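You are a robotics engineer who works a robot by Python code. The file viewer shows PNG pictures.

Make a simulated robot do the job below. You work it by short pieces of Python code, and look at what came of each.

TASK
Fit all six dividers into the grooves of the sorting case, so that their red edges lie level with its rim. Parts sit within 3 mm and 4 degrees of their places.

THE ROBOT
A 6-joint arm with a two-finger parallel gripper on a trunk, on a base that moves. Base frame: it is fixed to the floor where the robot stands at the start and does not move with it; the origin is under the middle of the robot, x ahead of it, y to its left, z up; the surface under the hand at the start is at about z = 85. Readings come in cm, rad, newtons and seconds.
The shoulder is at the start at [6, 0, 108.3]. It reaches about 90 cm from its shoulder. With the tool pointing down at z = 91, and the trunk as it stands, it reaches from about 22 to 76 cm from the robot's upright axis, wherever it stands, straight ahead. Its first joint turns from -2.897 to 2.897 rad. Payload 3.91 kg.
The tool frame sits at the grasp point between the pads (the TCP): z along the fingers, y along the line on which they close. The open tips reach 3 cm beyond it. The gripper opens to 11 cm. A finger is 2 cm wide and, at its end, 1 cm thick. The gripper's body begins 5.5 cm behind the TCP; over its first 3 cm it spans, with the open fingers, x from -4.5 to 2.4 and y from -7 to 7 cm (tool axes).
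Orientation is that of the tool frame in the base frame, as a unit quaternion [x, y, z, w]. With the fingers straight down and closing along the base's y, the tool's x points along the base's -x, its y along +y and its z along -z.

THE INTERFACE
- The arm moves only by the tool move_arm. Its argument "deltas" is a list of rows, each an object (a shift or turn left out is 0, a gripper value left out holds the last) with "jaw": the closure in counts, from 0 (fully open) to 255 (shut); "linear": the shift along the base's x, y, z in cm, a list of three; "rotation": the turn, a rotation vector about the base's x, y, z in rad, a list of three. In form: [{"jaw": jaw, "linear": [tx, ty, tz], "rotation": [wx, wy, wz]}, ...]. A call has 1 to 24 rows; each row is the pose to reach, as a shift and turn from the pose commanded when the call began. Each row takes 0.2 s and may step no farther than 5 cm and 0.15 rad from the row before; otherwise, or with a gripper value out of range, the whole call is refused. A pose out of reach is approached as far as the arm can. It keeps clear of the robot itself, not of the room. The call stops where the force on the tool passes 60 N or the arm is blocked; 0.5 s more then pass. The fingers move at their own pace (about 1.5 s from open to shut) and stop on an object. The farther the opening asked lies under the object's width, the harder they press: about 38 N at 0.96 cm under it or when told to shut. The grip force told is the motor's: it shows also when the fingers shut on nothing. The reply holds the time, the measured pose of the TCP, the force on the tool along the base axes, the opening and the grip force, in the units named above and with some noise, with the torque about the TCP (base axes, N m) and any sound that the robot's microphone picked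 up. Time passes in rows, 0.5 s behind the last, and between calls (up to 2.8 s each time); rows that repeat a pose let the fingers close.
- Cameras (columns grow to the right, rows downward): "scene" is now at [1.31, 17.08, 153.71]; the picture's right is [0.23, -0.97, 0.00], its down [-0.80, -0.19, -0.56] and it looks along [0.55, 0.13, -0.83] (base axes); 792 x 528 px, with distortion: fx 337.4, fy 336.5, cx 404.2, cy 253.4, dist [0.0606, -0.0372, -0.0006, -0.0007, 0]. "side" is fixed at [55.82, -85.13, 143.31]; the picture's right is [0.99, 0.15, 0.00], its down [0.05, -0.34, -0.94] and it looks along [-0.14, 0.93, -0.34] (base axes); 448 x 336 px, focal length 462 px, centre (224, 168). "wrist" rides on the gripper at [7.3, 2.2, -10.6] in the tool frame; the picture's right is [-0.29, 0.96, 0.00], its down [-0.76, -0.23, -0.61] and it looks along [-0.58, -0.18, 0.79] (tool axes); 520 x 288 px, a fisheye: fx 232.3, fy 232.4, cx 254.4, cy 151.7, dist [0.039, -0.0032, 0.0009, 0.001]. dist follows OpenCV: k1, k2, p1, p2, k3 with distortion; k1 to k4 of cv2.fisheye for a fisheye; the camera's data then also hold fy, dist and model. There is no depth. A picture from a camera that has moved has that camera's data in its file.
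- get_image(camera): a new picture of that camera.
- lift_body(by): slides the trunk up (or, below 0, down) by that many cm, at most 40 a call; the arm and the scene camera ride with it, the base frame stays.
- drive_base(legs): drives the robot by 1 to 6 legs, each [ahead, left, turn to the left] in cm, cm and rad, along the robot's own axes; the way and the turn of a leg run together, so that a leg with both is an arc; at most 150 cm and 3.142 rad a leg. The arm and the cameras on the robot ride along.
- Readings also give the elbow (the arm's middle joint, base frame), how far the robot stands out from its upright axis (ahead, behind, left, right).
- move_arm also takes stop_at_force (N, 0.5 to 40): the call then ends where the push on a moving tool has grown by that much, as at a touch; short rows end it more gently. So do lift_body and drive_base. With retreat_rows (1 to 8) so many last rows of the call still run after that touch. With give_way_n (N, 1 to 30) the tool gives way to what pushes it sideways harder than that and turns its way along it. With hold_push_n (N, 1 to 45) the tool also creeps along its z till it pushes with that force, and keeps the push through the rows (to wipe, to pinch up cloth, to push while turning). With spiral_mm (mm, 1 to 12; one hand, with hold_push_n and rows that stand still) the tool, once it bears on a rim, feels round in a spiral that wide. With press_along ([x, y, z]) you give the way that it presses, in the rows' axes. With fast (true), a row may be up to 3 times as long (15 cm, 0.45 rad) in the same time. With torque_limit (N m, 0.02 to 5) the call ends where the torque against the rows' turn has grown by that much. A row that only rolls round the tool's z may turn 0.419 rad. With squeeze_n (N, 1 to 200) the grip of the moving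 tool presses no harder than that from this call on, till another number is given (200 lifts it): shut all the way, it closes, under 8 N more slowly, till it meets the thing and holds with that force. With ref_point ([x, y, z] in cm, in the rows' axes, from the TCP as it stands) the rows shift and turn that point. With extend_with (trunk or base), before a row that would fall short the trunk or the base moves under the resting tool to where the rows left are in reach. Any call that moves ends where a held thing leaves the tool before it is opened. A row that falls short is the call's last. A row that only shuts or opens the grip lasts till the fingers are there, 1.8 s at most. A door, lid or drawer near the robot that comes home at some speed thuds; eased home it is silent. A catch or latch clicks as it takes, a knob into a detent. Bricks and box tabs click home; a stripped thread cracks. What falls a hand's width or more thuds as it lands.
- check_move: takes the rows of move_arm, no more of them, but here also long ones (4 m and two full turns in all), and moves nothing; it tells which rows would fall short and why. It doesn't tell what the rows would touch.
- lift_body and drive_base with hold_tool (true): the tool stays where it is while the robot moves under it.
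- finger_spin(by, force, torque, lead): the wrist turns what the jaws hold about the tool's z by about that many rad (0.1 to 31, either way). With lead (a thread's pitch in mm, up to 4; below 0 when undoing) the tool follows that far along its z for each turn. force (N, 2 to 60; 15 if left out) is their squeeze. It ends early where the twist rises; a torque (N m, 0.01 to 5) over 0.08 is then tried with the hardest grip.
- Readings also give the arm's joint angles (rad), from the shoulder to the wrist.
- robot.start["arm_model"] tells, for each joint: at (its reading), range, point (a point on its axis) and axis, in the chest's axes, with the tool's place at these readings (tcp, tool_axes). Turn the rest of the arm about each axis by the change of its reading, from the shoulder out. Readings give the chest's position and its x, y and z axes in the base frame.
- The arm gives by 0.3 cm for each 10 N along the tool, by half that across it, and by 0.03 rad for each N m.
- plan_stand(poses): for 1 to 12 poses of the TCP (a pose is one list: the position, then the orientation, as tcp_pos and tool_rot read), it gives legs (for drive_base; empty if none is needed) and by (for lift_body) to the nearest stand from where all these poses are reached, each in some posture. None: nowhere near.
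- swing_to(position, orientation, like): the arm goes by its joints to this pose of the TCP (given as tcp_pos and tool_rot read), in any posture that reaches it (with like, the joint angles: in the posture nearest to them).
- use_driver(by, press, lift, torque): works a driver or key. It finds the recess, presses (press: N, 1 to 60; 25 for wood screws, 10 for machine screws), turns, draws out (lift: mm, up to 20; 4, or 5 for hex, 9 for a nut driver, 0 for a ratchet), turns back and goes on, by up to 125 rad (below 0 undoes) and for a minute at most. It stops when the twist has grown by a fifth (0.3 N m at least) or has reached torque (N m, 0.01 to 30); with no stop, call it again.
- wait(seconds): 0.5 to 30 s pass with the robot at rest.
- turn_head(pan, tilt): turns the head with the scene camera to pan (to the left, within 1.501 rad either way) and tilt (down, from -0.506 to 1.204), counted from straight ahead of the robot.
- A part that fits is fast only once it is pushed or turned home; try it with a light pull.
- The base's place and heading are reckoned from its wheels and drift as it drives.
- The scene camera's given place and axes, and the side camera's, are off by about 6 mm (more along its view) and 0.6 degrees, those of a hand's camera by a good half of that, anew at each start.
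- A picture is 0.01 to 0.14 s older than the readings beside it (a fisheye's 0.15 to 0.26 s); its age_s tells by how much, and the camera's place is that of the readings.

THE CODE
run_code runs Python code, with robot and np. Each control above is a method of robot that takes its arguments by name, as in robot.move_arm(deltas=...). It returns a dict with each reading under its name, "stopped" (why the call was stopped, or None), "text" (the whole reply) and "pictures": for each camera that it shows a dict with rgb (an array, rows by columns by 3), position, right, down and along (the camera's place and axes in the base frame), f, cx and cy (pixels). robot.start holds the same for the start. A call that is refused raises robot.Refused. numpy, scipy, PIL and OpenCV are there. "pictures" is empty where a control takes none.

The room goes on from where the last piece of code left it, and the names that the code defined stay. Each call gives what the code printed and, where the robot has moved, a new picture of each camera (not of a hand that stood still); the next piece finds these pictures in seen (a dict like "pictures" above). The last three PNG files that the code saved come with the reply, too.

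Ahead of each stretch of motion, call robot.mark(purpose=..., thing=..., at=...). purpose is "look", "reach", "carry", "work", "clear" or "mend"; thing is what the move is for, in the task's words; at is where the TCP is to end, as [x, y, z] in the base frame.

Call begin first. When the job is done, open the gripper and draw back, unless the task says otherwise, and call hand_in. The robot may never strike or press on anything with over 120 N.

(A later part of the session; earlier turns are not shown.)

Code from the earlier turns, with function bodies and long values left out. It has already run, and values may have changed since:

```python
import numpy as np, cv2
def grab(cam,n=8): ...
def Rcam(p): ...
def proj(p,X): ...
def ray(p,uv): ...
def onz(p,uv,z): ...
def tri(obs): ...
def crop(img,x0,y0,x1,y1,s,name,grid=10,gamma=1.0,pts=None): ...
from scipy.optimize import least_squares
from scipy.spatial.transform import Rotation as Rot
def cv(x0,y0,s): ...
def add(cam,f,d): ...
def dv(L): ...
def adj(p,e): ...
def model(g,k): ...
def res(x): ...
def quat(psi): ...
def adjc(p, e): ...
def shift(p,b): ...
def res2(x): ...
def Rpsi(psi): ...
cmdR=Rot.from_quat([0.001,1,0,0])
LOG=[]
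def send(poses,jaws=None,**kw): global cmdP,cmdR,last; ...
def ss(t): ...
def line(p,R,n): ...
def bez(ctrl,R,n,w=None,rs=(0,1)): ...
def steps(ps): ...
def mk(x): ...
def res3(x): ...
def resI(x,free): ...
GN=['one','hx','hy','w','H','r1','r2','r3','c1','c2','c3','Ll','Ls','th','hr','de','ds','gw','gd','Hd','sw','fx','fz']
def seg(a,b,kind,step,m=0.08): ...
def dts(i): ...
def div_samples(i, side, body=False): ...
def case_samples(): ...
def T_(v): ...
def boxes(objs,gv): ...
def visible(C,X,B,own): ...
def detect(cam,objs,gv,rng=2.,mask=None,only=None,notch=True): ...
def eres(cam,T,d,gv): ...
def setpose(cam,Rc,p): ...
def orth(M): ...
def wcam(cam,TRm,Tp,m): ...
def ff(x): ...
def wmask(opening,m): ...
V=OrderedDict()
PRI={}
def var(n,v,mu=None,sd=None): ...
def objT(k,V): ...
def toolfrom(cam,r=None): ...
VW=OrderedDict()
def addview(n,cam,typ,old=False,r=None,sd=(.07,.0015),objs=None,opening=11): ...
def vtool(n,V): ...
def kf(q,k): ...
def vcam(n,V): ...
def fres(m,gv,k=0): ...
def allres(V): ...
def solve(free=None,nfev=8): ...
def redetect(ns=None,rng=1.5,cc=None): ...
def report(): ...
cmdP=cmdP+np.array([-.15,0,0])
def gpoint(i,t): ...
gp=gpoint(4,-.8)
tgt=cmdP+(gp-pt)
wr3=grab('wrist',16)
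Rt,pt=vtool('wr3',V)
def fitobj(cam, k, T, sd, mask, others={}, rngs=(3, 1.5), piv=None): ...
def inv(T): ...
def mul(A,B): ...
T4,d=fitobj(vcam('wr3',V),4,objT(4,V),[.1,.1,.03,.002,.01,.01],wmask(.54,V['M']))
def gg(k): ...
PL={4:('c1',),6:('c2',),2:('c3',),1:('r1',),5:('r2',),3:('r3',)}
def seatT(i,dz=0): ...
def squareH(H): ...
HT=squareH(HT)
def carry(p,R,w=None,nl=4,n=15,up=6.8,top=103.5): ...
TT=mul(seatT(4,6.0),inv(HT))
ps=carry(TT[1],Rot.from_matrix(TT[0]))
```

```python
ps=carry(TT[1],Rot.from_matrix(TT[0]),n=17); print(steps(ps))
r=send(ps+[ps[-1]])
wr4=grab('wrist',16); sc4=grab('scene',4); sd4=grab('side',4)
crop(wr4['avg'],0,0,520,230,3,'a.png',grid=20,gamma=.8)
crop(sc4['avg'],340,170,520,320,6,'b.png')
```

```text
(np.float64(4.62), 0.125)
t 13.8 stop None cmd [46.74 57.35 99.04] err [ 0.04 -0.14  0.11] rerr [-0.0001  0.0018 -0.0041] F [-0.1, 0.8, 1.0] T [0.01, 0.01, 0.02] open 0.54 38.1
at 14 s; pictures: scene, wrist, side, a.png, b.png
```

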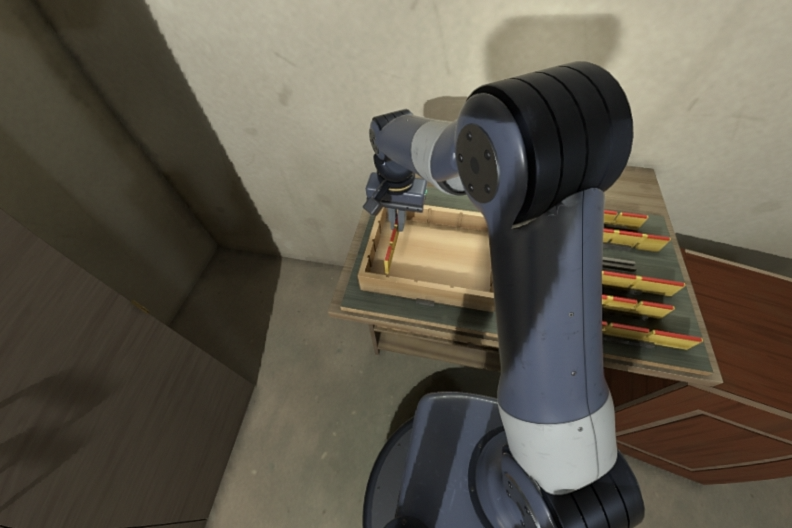

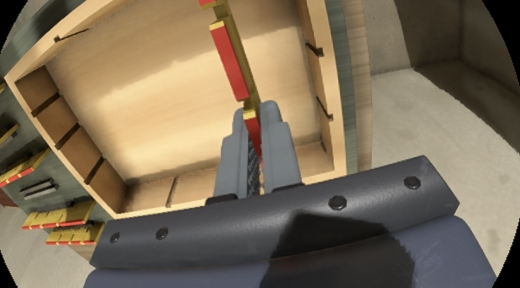

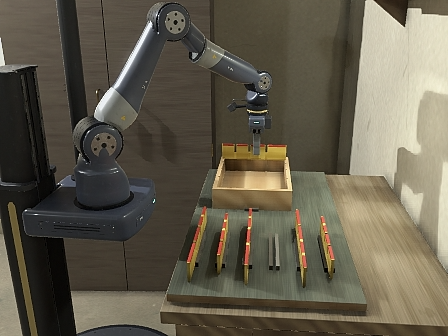

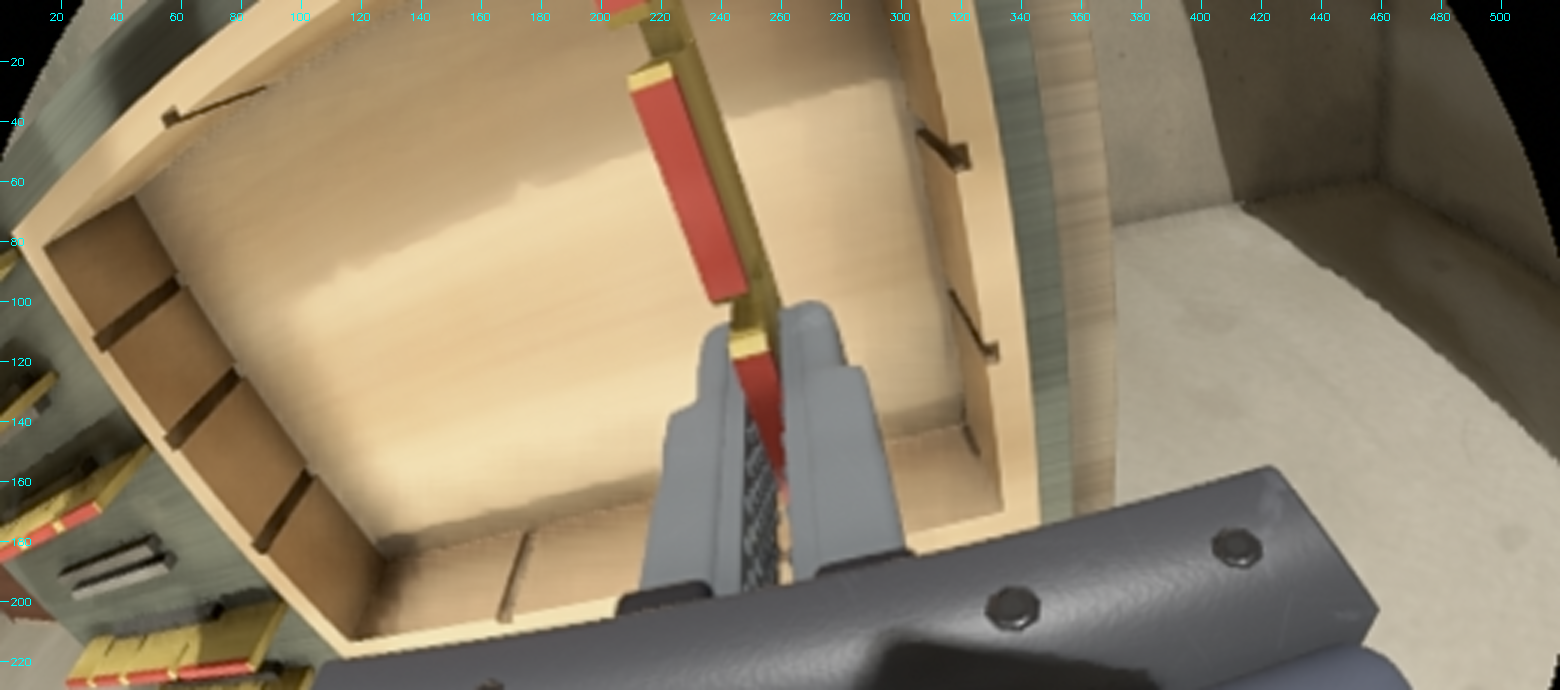

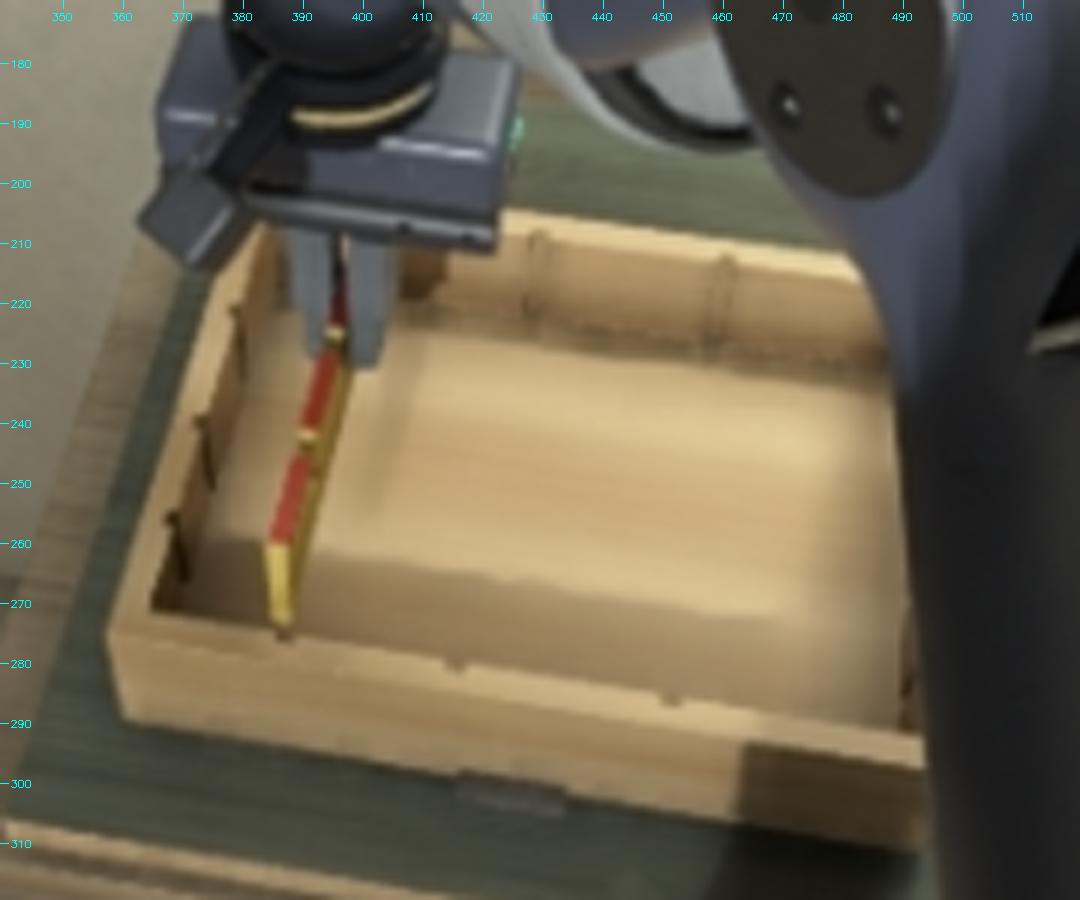

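```python
HELD={}
def Hmat(h,s):
    R=np.c_[[0,s,0.],[s,0,0.],[0,0,-1.]]; return Rot.from_rotvec(h[3:]).as_matrix()@R,h[:3]
def objT(k,V):
    if k=='case': c=V[k]; return T_([c[0],c[1],c[2],0,0,c[3]])
    if k in HELD: vn,hn,s=HELD[k]; return mul(vtool(vn,V),Hmat(V[hn],s))
    d=V[k]; return T_([d[0],d[1],V['zd'][0],0,0,d[2]])
def rectmask(shape,rects):
    m=np.ones(shape,bool)
    for x0,y0,x1,y1 in rects: m[y0:y1,x0:x1]=False
    return m
var('H4',[HT[1][0],0,HT[1][2],0,.0038,0],sd=[.08,.02,.05,.003,.003,.002]); HELD[104]=('wr4','H4',1)
addview('wr4',wr4,'w',r=last,opening=.54,objs=['case',104,5,6])
addview('sc4',sc4,'sc',objs=['case',104]); VW['sc4']['mask']=rectmask((528,792),[(360,0,428,217),(384,200,408,233),(478,0,792,528)])
addview('sd4',sd4,'sd',True,objs=['case',104,1,2,3,5,6],sd=(.01,.0002)); VW['sd4']['mask']=rectmask((336,448),[(250,0,263,158)])
redetect(['wr4'],5); redetect(['sc4','sd4'],2); solve(['n_wr4','n_sc4']); redetect(['wr4','sc4','sd4']); SD=solve(); report()
print(dict(zip(GN,V['g'].round(3).tolist())))
for n in ['M','K','case','zd','H4']: print(n,V[n].round(4),SD[n].round(4))
def offs(i,k):
    D=objT(k,V); Sx=seatT(i); Rc=objT('case',V)[0]
    dp=Rc.T@(D[1]-Sx[1]); dr=Rc.T@Rot.from_matrix(D[0]@Sx[0].T).as_rotvec(); print('offset (case axes)',dp.round(3),dr.round(4)); return dp,dr
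offs(4,104)
Rt,pt=vtool('wr4',V); print(pt,pt-cmdP,(Rot.from_matrix(Rt)*cmdR.inv()).as_rotvec())
def mpts(n):
    c=vcam(n,V); return np.concatenate([proj(c,(d['A']@V['g'])@objT(k,V)[0].T+objT(k,V)[1]) for k,d in VW[n]['det'].items()])
crop(wr4['avg'],0,0,380,230,4,'a.png',grid=20,pts=mpts('wr4'))
crop(sd4['avg'],205,130,300,200,12,'b.png',pts=mpts('sd4'))
```

```text
sc [ 0.0037  0.0089  0.0085  0.0003 -0.     -0.0003] {'case': (278, 0.08), 1: (112, 0.13), 2: (84, 0.17), 3: (112, 0.16), 4: (84, 0.18), 5: (95, 0.19), 6: (68, 0.08)}
wr [ 0.0085  0.0019  0.015  -0.0009 -0.0015  0.0005] {'case': (180, 0.09), 1: (112, 0.06), 2: (84, 0.06), 3: (111, 0.07), 4: (84, 0.1), 5: (112, 0.1), 6: (84, 0.07)}
sd [-0.0133 -0.0254  0.0029 -0.0002  0.0001  0.0003] {'case': (259, 0.12), 1: (110, 0.08), 2: (78, 0.06), 3: (103, 0.16), 4: (78, 0.15), 5: (100, 0.08), 6: (80, 0.08)}
sc1 [ 0.0134 -0.0078 -0.0123 -0.0001 -0.      0.0008] {'case': (276, 0.09), 3: (87, 0.13), 4: (83, 0.22), 5: (79, 0.17), 6: (67, 0.11)}
wr1 [ 0.0169  0.4721  0.0089 -0.0011  0.0003  0.0015] {'case': (261, 0.07), 1: (112, 0.11), 2: (84, 0.07), 3: (85, 0.09)}
wr2 [ 0.084  -0.1185 -0.0845  0.0001  0.0007  0.0003] {1: (94, 0.12), 2: (83, 0.07), 3: (47, 0.15), 4: (66, 0.1), 5: (61, 0.18), 6: (41, 0.09)}
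wr3 [-0.0511 -0.0158  0.087  -0.0005 -0.0007 -0.0006] {1: (50, 0.09), 2: (55, 0.05), 3: (55, 0.05), 5: (22, 0.09), 6: (44, 0.08)}
wr4 [-0.0395  0.069  -0.016   0.0006  0.0011  0.0005] {'case': (162, 0.11), 104: (20, 0.61), 5: (103, 0.1), 6: (69, 0.07)}
sc4 [-0.02   -0.0049  0.0066 -0.0001 -0.0001 -0.0005] {'case': (147, 0.09), 104: (30, 0.12)}
sd4 [0.0001 0.0005 0.     0.     0.     0.    ] {'case': (196, 0.11), 104: (41, 0.16), 1: (107, 0.07), 2: (77, 0.06), 3: (103, 0.15), 5: (104, 0.09), 6: (78, 0.06)}
{'one': 1.0, 'hx': 9.982, 'hy': 13.498, 'w': 1.208, 'H': 6.178, 'r1': -5.995, 'r2': -1.501, 'r3': 3.994, 'c1': 8.486, 'c2': 2.499, 'c3': -4.985, 'Ll': 27.558, 'Ls': 20.516, 'th': 0.658, 'hr': 0.483, 'de': 0.15, 'ds': 0.548, 'gw': 0.352, 'gd': 0.398, 'Hd': 5.0, 'sw': 0.35, 'fx': 0.945, 'fz': 2.972}
M [-0.371  -0.4171  0.8467 -0.009   0.0019  0.0039] [0.0241 0.0188 0.0536 0.001  0.0012 0.0012]
K [-0.001  -0.008   0.0024] [0.0012 0.0053 0.004 ]
case [46.5018 48.7777 92.9418  0.0381] [0.0519 0.0448 0.0644 0.0015]
zd [91.8142] [0.064]
H4 [ 0.6772 -0.0123  0.0928  0.0003  0.0037 -0.0008] [0.0234 0.0152 0.044  0.003  0.0027 0.0019]
offset (case axes) [-0.138  0.039  6.112] [ 0.0003  0.0012 -0.0012]
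[46.71488674 57.32795037 99.1478856 ] [-0.02998587 -0.0197943   0.10907817] [ 0.00049342  0.00138322 -0.00406426]
at 14 s; pictures: a.png, b.png
```

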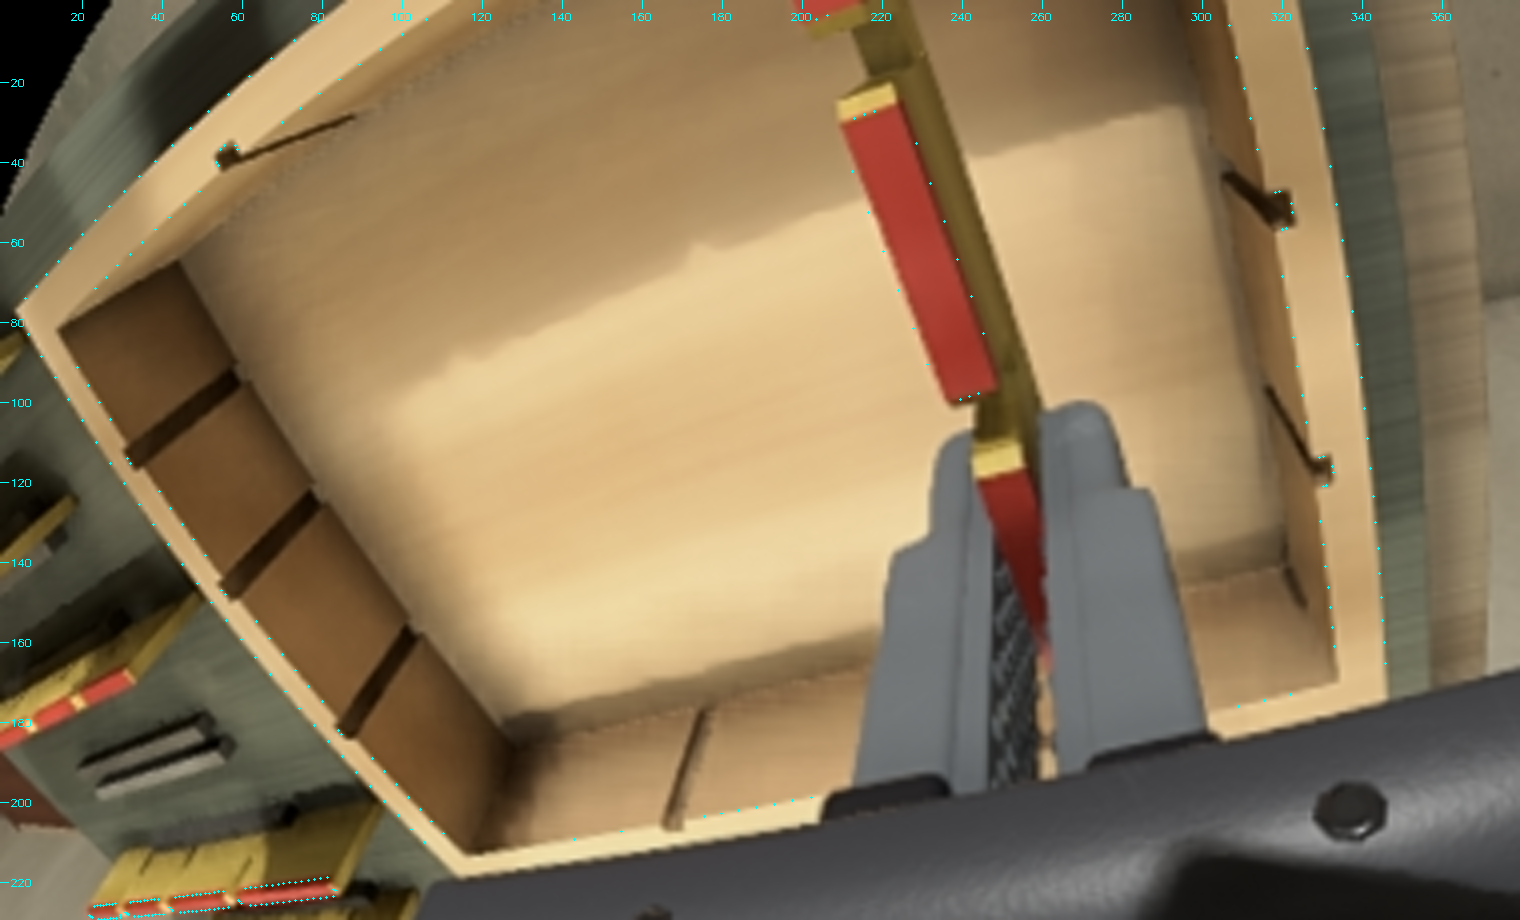

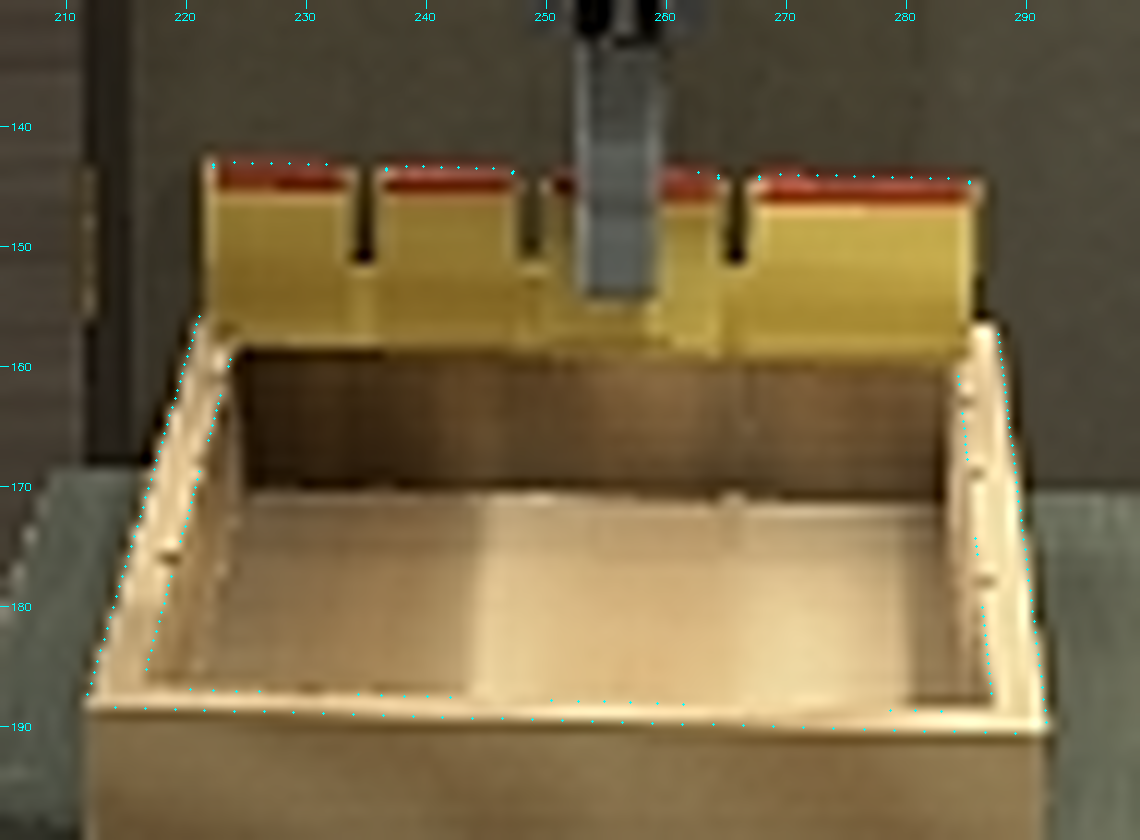

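```python
def corrected(i,k,dz):
    # commanded pose that brings the held divider to its seat, dz above it
    D=objT(k,V); Sx=seatT(i,dz); Rt,pt=vtool(HELD[k][0],V); dR=Sx[0]@D[0].T
    return cmdP+(Sx[1]+dR@(pt-D[1])-pt),Rot.from_matrix(dR)*cmdR
p,R=corrected(4,104,0); print(p)
robot.mark(purpose='carry',thing='divider (short, three top slots)',at=[float(v) for v in p])
r=send([(p+[0,0,z],R) for z in(5.7,5.35,5.1,4.85,4.6,4.3,4.0,3.8)],stop_at_force=6)
def look(n,i,hn,s,objs,opening=.54,rng=4,free=()):
    w=grab('wrist',12); k=100*(len(HELD)+1)+i; HELD[k]=(n,hn,s)
    addview(n,w,'w',r=last,opening=opening,objs=list(objs)+[k])
    redetect([n],rng); solve(['n_'+n]); redetect([n],2); solve(['n_'+n,hn]+list(free)); redetect([n],1.5); solve(['n_'+n,hn]+list(free))
    c=vcam(n,V); print(n,{kk:(len(d['A']),float(np.median(np.abs(eres(c,objT(kk,V),d,V['g']))).round(2))) for kk,d in VW[n]['det'].items()},'H',V[hn].round(4))
    Rt,pt=vtool(n,V); print('tool',pt.round(2),'-cmd',(pt-cmdP).round(3),(Rot.from_matrix(Rt)*cmdR.inv()).as_rotvec().round(4))
    offs(i,k); return k
k=look('wr5',4,'H4',1,['case',5,6])
sc=grab('scene',4); crop(sc['avg'],340,170,520,320,6,'b.png')
```

```text
[46.88446117 57.31504831 92.92797153]
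t 15.7 stop None cmd [46.88 57.32 96.73] err [0.06 0.01 0.01] rerr [ 0.0022  0.0011 -0.0033] F [-0.7, 1.8, 0.7] T [0.0, -0.06, 0.09] open 0.54 37.9
wr5 {'case': (132, 0.14), 5: (105, 0.11), 6: (73, 0.07), 204: (20, 0.7)} H [ 0.6776 -0.0184  0.0955  0.0006  0.0037 -0.001 ]
tool [46.97 57.28 96.91] -cmd [ 0.083 -0.036  0.178] [ 0.0009  0.0031 -0.0028]
offset (case axes) [ 0.112 -0.027  3.867] [0.0002 0.0017 0.0015]
at 16 s; pictures: scene, wrist, side, b.png
```

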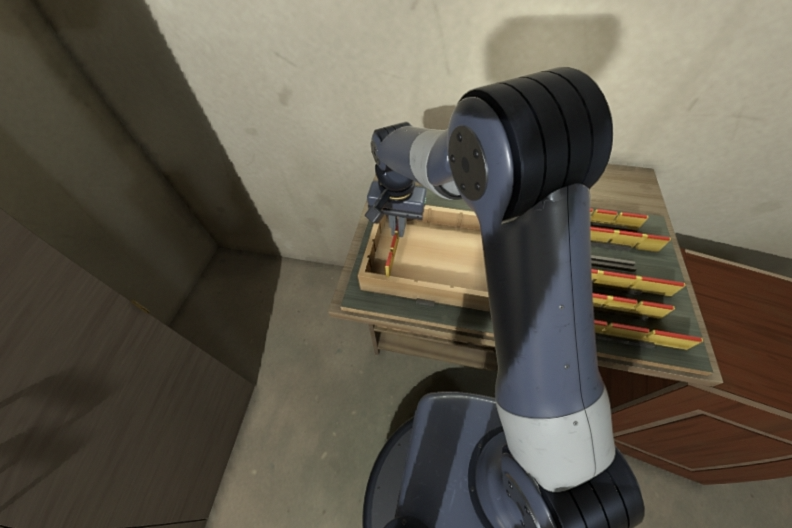

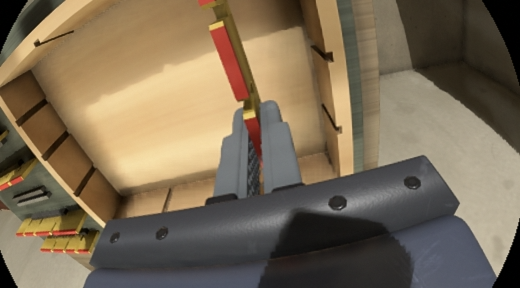

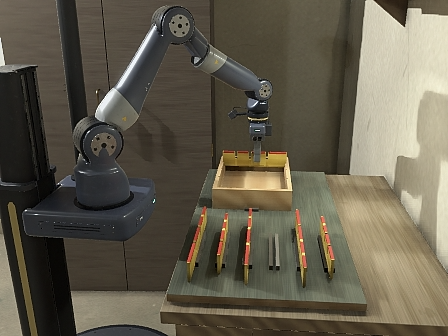

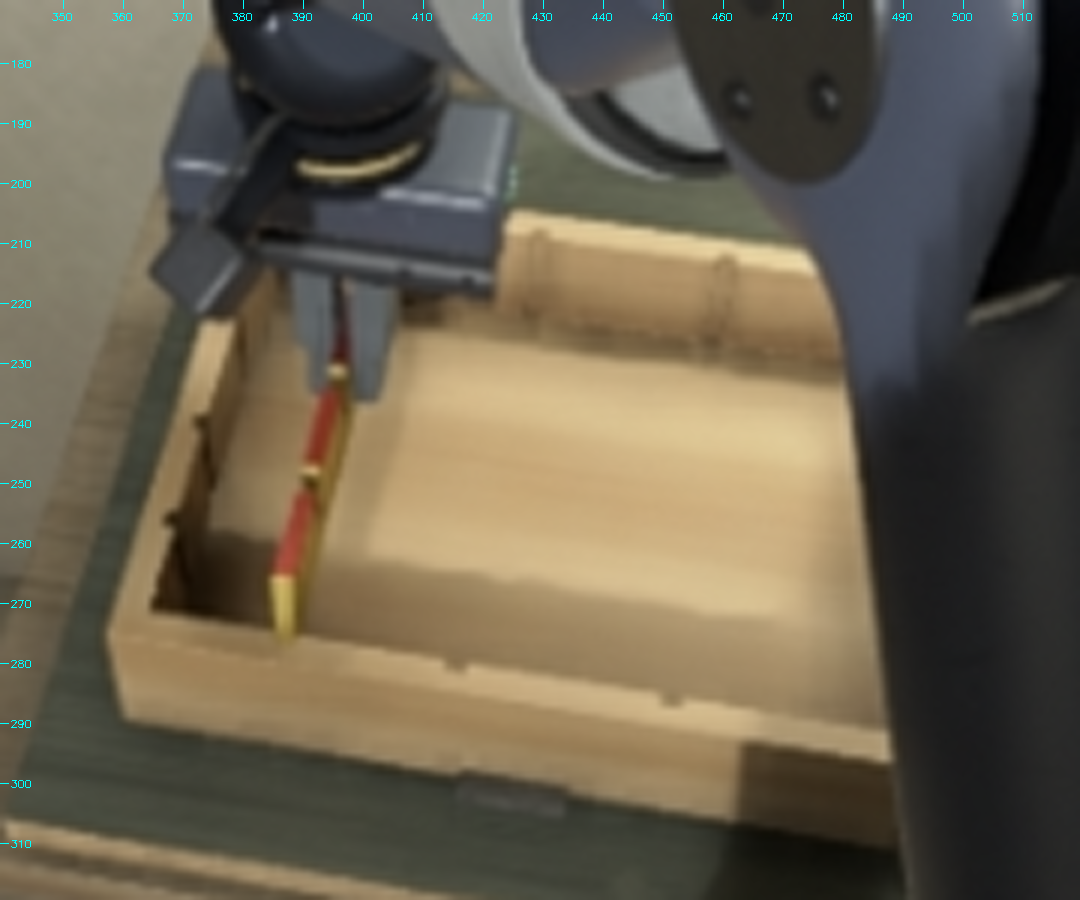

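```python
p=cmdP+[-.08,.03,-3.87]; R=cmdR
r=send([(p+[0,0,z],R) for z in(3.4,2.9,2.4,1.9,1.4,.9,.5,.25,.05,-.1,-.25)],stop_at_force=10)
print(r['text'])
k=look('wr6',4,'H4',1,['case',5,6])
sc=grab('scene',4); crop(sc['avg'],340,170,520,320,6,'b.png')
sd=grab('side',4); crop(sd['avg'],205,130,300,200,12,'c.png')
```

```text
t 18.7 stop stopped in row 11: the force on the tool changed by as much as was asked; the commanded pose now lies on the row's line, as far along as the tool got cmd [46.93 57.33 93.11] err [0. 0. 0.] rerr [0. 0. 0.] F [-0.3, 1.1, 0.6] T [0.01, -0.06, 0.1] open 0.54 38.2
t: 18.7
tcp_pos: [46.93, 57.33, 93.11]
tool_rot: [-0.019, 1.0, 0.001, 0.002]
ft_force: [-0.3, 1.1, 0.6]
ft_torque: [0.01, -0.06, 0.1]
opening: 0.54
grip_force: 38.2
joint angles: [-0.628, 0.813, 0.0, 1.372, -0.002, 0.953, 0.585]
elbow: [26.27, 42.22, 135.35]
joints allow a turn about the tool's z of: [2.269, -3.491]
trunk travel left (down, up): [-52.3, 6.7]
robot x, y, heading: [0.22, 28.2, -0.001]
stands out: [52.4, 29.6, 35.3, 29.6]
chest position: [0.13, 28.13, 108.36]
chest axes: [[1.0, -0.0047, -0.0007], [0.0047, 1.0, -0.0013], [0.0007, 0.0013, 1.0]]
head pan, tilt: [0.227, 0.97]
stopped in row 11: the force on the tool changed by as much as was asked; the commanded pose now lies on the row's line, as far along as the tool got
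wr6 {'case': (80, 0.15), 5: (103, 0.11), 6: (80, 0.11), 304: (20, 0.77)} H [ 0.6775 -0.02    0.0975  0.0009  0.0036 -0.001 ]
tool [46.9  57.26 93.09] -cmd [-0.026 -0.068 -0.024] [-0.0004  0.0009  0.0012]
offset (case axes) [ 0.048 -0.044  0.045] [0.0007 0.0005 0.0022]
at 19 s; pictures: scene, wrist, side, b.png, c.png
```

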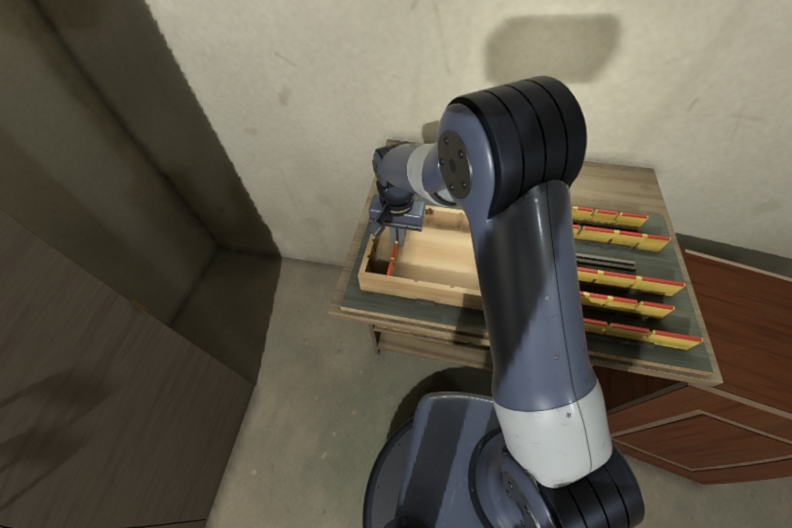

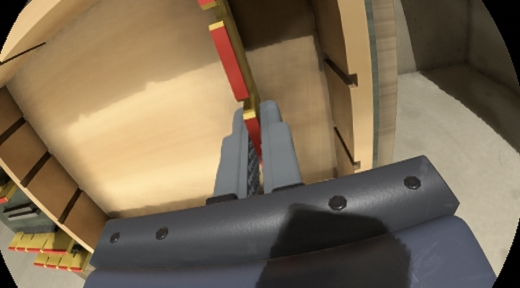

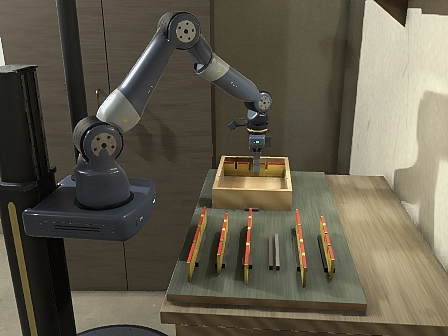

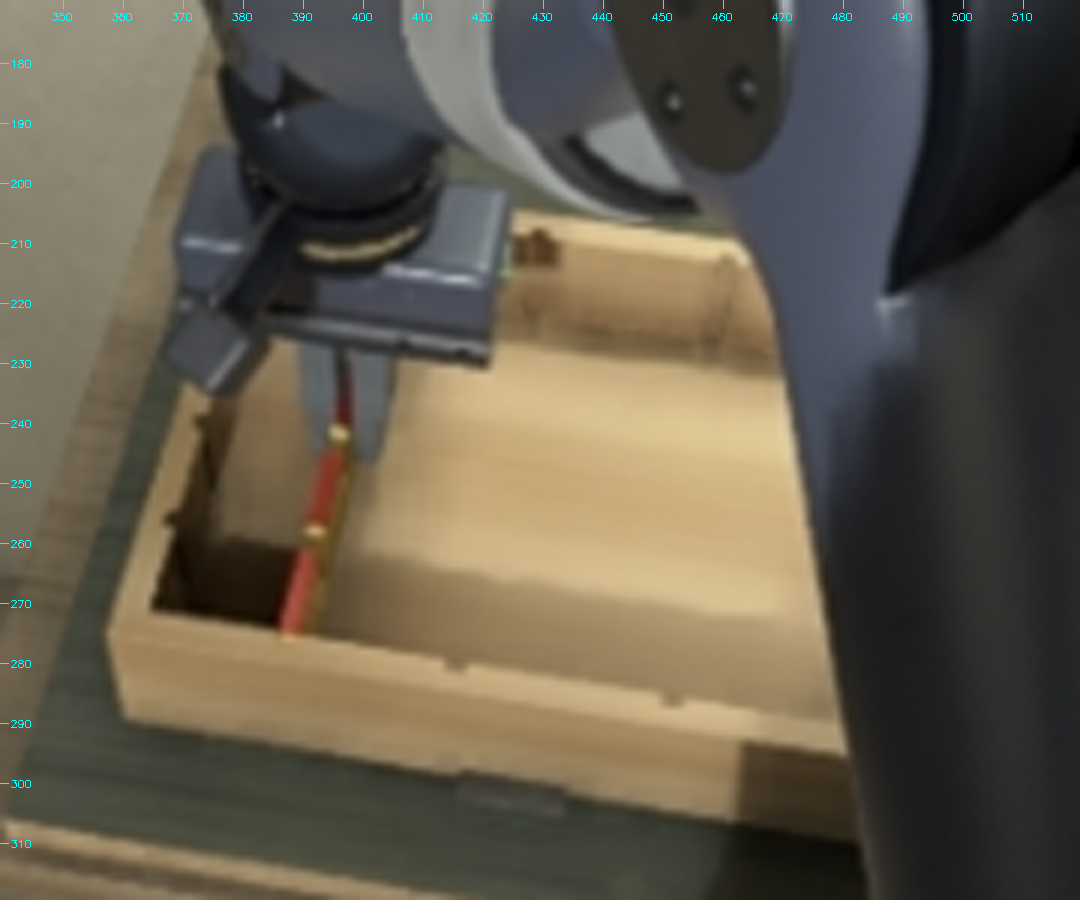

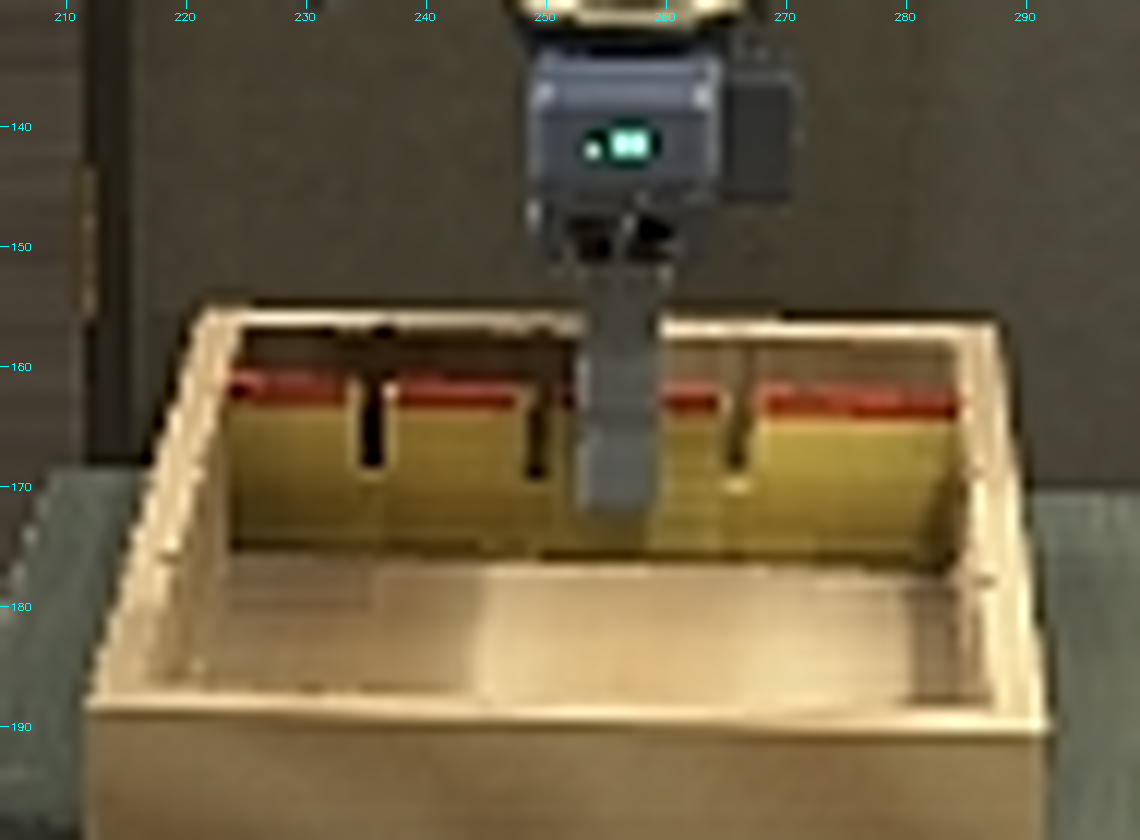

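```python
cmdP=np.r_[p[:2],93.03]; cmdR=R
def send(poses,jaws=None,**kw):
    global cmdP,cmdR,last
    rows=[]
    for i,(p,R) in enumerate(poses):
        d={'linear':[float(v) for v in (np.array(p)-cmdP)],'rotation':[float(v) for v in (R*cmdR.inv()).as_rotvec()]}
        if jaws is not None and jaws[i] is not None: d['jaw']=int(jaws[i])
        rows.append(d)
    r=robot.move_arm(deltas=rows,**kw); last=r
    if r['stopped']:
        import re; m=re.search(r'row (\d+)',r['stopped']); j=int(m.group(1))-1 if m else -1
        if 'as much as was asked' in r['stopped']: cmdP=np.r_[poses[j][0][:2],r['tcp_pos'][2]-.05]; cmdR=poses[j][1]
        else: cmdP=np.array(r['tcp_pos']); cmdR=Rot.from_quat(r['tool_rot'])
    else:
        cmdP=np.array(poses[-1][0],float); cmdR=poses[-1][1]
    LOG.append(dict(cmdP=cmdP.copy(),cmdR=cmdR,r={k:v for k,v in r.items() if k!='pictures'}))
    print('t',r['t'],'stop',r['stopped'],'cmd',cmdP.round(2),'err',(np.array(r['tcp_pos'])-cmdP).round(2),'rerr',(Rot.from_quat(r['tool_rot'])*cmdR.inv()).as_rotvec().round(4),'F',r['ft_force'],'T',r['ft_torque'],'open',r['opening'],r['grip_force'],[l for l in r['text'].split('\n') if 'sound' in l or 'heard' in l or 'mean' in l])
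    return r
def transfer(p,R,w=None,down=5.,top=101.5,n=None):
    p=np.array(p); a=cmdP.copy(); b=p+[0,0,down]; Rs=cmdR
    if w is None: w=(R*cmdR.inv()).as_rotvec()
    C=[a,np.r_[a[:2],top],np.r_[b[:2],top],b]
    for n in range(8,30):
        out=[]
        for i in range(1,n+1):
            t=i/n; q=(1-t)**3*C[0]+3*t*(1-t)**2*C[1]+3*t*t*(1-t)*C[2]+t**3*C[3]; v=.55*ss(t)+.45*t
            out.append((q,Rot.from_rotvec(w*v)*Rs if i<n else R))
        s=steps(out)
        if s[0]<4.85 and s[1]<.145: break
    return out+[(p+[0,0,down*f],R) for f in(.68,.36,.12,0)]
def release(name):
    p=cmdP.copy(); robot.mark(purpose='clear',thing=name,at=[float(v) for v in p+[0,0,4.5]])
    return send([(p+[0,0,z],cmdR) for z in(0,1,2.8,4.5)],[200]*4)
def pick(i,t,s,name,w=None):
    gp=gpoint(i,t)+[-.1,-.04,-.08]; R=Rpsi(V['case'][3]+.001-s*np.pi/2)
    ps=transfer(gp,R,w); print(len(ps),steps(ps))
    robot.mark(purpose='reach',thing=name,at=[float(v) for v in gp])
    return send(ps+[ps[-1]]*2,[200]*len(ps)+[255]*2)
solve()
for n in ['M','K','case','zd',1,2,3,5,6]: print(n,V[n].round(4))
release('divider (short, three top slots)')
N1='divider (long, one bottom slot)'
pick(1,0,1,N1)
def inhand(n,i,s,rack):
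    w=grab('wrist',12); addview(n,w,'w',r=last,opening=.54,objs=rack)
    redetect([n],4); solve(['n_'+n]); redetect([n],1.5); solve(['n_'+n])
    Rt,pt=vtool(n,V); print('tool',pt.round(2),(pt-cmdP).round(3),(Rot.from_matrix(Rt)*cmdR.inv()).as_rotvec().round(4))
    T,d=fitobj(vcam(n,V),i,objT(i,V),[.1,.1,.03,.002,.01,.01],wmask(.54,V['M']),rngs=(5,3,2))
    H=mul(inv((Rt,pt)),T); print(H[0].round(4),H[1].round(3)); H=squareH(H)
    assert np.sign(H[0][0,1])==s
    rv=Rot.from_matrix(H[0]@Hmat(np.zeros(6),s)[0].T).as_rotvec()
    var('H%d'%i,np.r_[H[1],rv],sd=[.08,.015,.05,.003,.003,.002]); print(V['H%d'%i].round(4))
inhand('wr7',1,1,[2,3,5,6])
```

```text
M [-0.3765 -0.4165  0.8314 -0.0082  0.0017  0.0037]
K [-0.0011 -0.0085  0.0023]
case [46.4946 48.8106 92.9269  0.0381]
zd [91.7995]
1 [35.9826 10.4194  0.0375]
2 [41.9694 10.639   0.0366]
3 [47.9688 10.8691  0.0378]
5 [59.9755 11.3363  3.179 ]
6 [65.9587 11.5467  0.039 ]
t 20.6 stop None cmd [46.8  57.35 97.53] err [0.47 0.03 0.18] rerr [ 0.0001  0.003  -0.0033] F [0.2, -0.7, -0.7] T [0.01, 0.01, 0.02] open 2.38 0.1 []
19 (np.float64(4.81), 0.134)
t 25.5 stop None cmd [35.88 10.38 91.72] err [ 0.17 -0.25  0.07] rerr [ 0.      0.     -0.0009] F [2.3, -0.2, -0.4] T [-0.03, -0.07, 0.07] open 0.5 38.2 ['mean force: [1.13, -0.77, 0.21]']
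tool [35.94 10.29 91.79] [ 0.053 -0.091  0.067] [-0.0007 -0.0002 -0.0007]
 fit 1 19 med 0.17 x [-0.0651 -0.0324 -0.0061 -0.0002  0.0049  0.0004] sd [0.0249 0.0179 0.0293 0.002  0.0095 0.0044]
[[-0.0005  1.     -0.0005]
 [ 1.      0.0005  0.0051]
 [ 0.0051 -0.0005 -1.    ]] [ 0.097 -0.013 -0.007]
[ 0.097   0.     -0.0075  0.      0.0005  0.    ]
at 26 s; pictures: scene, wrist, side
```

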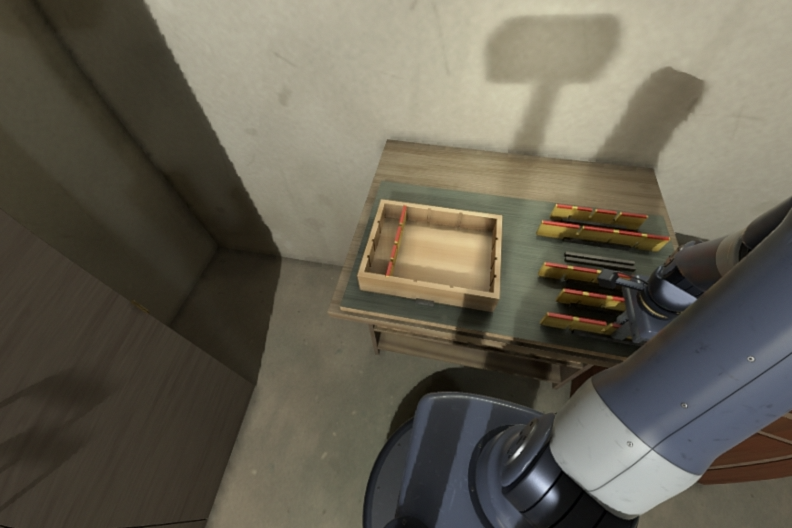

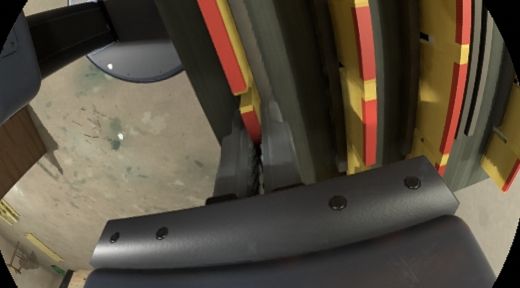

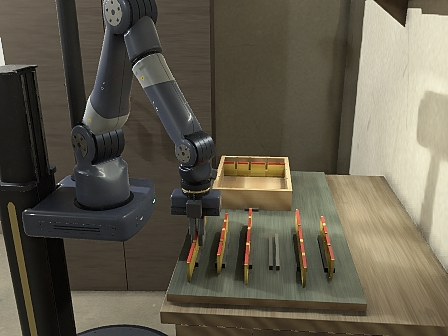

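```python
SEAT={}
def objT(k,V):
    if k=='case': c=V[k]; return T_([c[0],c[1],c[2],0,0,c[3]])
    if k in HELD: vn,hn,s=HELD[k]; return mul(vtool(vn,V),Hmat(V[hn],s))
    if k in SEAT:
        kk=PL[k-50][0]; v=V['g'][GN.index(kk)]; loc=T_([0,v,0,0,0,np.pi/2]) if kk[0]=='c' else T_([v,0,0,0,0,0])
        return mul(mul(objT('case',V),loc),T_(V['S%d'%(k-50)]))
    d=V[k]; return T_([d[0],d[1],V['zd'][0],0,0,d[2]])
def seated(i): SEAT[50+i]=1; var('S%d'%i,np.zeros(6),sd=[.04,.07,.1,.003,.005,.003])
seated(4)
def hover(i,s,name,w=None,bias=(-.08,0,-.1)):
    TT=mul(seatT(i,6.0),inv(Hmat(V['H%d'%i],s)))
    for n in range(10,40):
        ps=carry(TT[1]+bias,Rot.from_matrix(TT[0]),w,n=n); st=steps(ps)
        if st[0]<4.7 and st[1]<.146: break
    print(len(ps),st)
    robot.mark(purpose='carry',thing=name,at=[float(v) for v in TT[1]-[0,0,6]])
    return send(ps+[ps[-1]])
hover(1,1,N1)
k=look('wr8',1,'H1',1,['case',2,3,5,6])
def shots(n,k):
    global sc,sd
    sc=grab('scene',4); sd=grab('side',4); T=objT(k,V); L=(gg('Ll') if k%2 else gg('Ls'))/2+.02
    X=np.array([[x,y,z] for x in(-.3,.3) for y in(-L,L) for z in(0,-4.5)])@T[0].T+T[1]
    crop(VW[n]['cam']['avg'],0,0,520,240,3,'a.png',grid=20,pts=mpts(n))
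    crop(sc['avg'],340,170,520,320,6,'b.png',pts=proj(vcam('sc4',V),X)); crop(sd['avg'],200,125,305,215,10,'c.png',pts=proj(vcam('sd4',V),X))
shots('wr8',k)
```

```text
18 (np.float64(4.51), 0.0)
t 29.5 stop None cmd [40.43 48.49 98.82] err [0.07 0.14 0.12] rerr [0.0004 0.0057 0.0015] F [0.4, -0.1, -0.1] T [0.0, 0.02, -0.02] open 0.5 38.0 []
wr8 {'case': (96, 0.11), 401: (19, 0.48)} H [ 0.0952 -0.0001  0.0146  0.0004  0.0001  0.    ]
tool [40.6  48.54 99.17] -cmd [0.174 0.055 0.351] [-0.001   0.0023  0.0001]
offset (case axes) [0.096 0.05  6.229] [-0.0014  0.0028  0.0001]
at 29 s; pictures: scene, wrist, side, a.png, b.png, c.png
```

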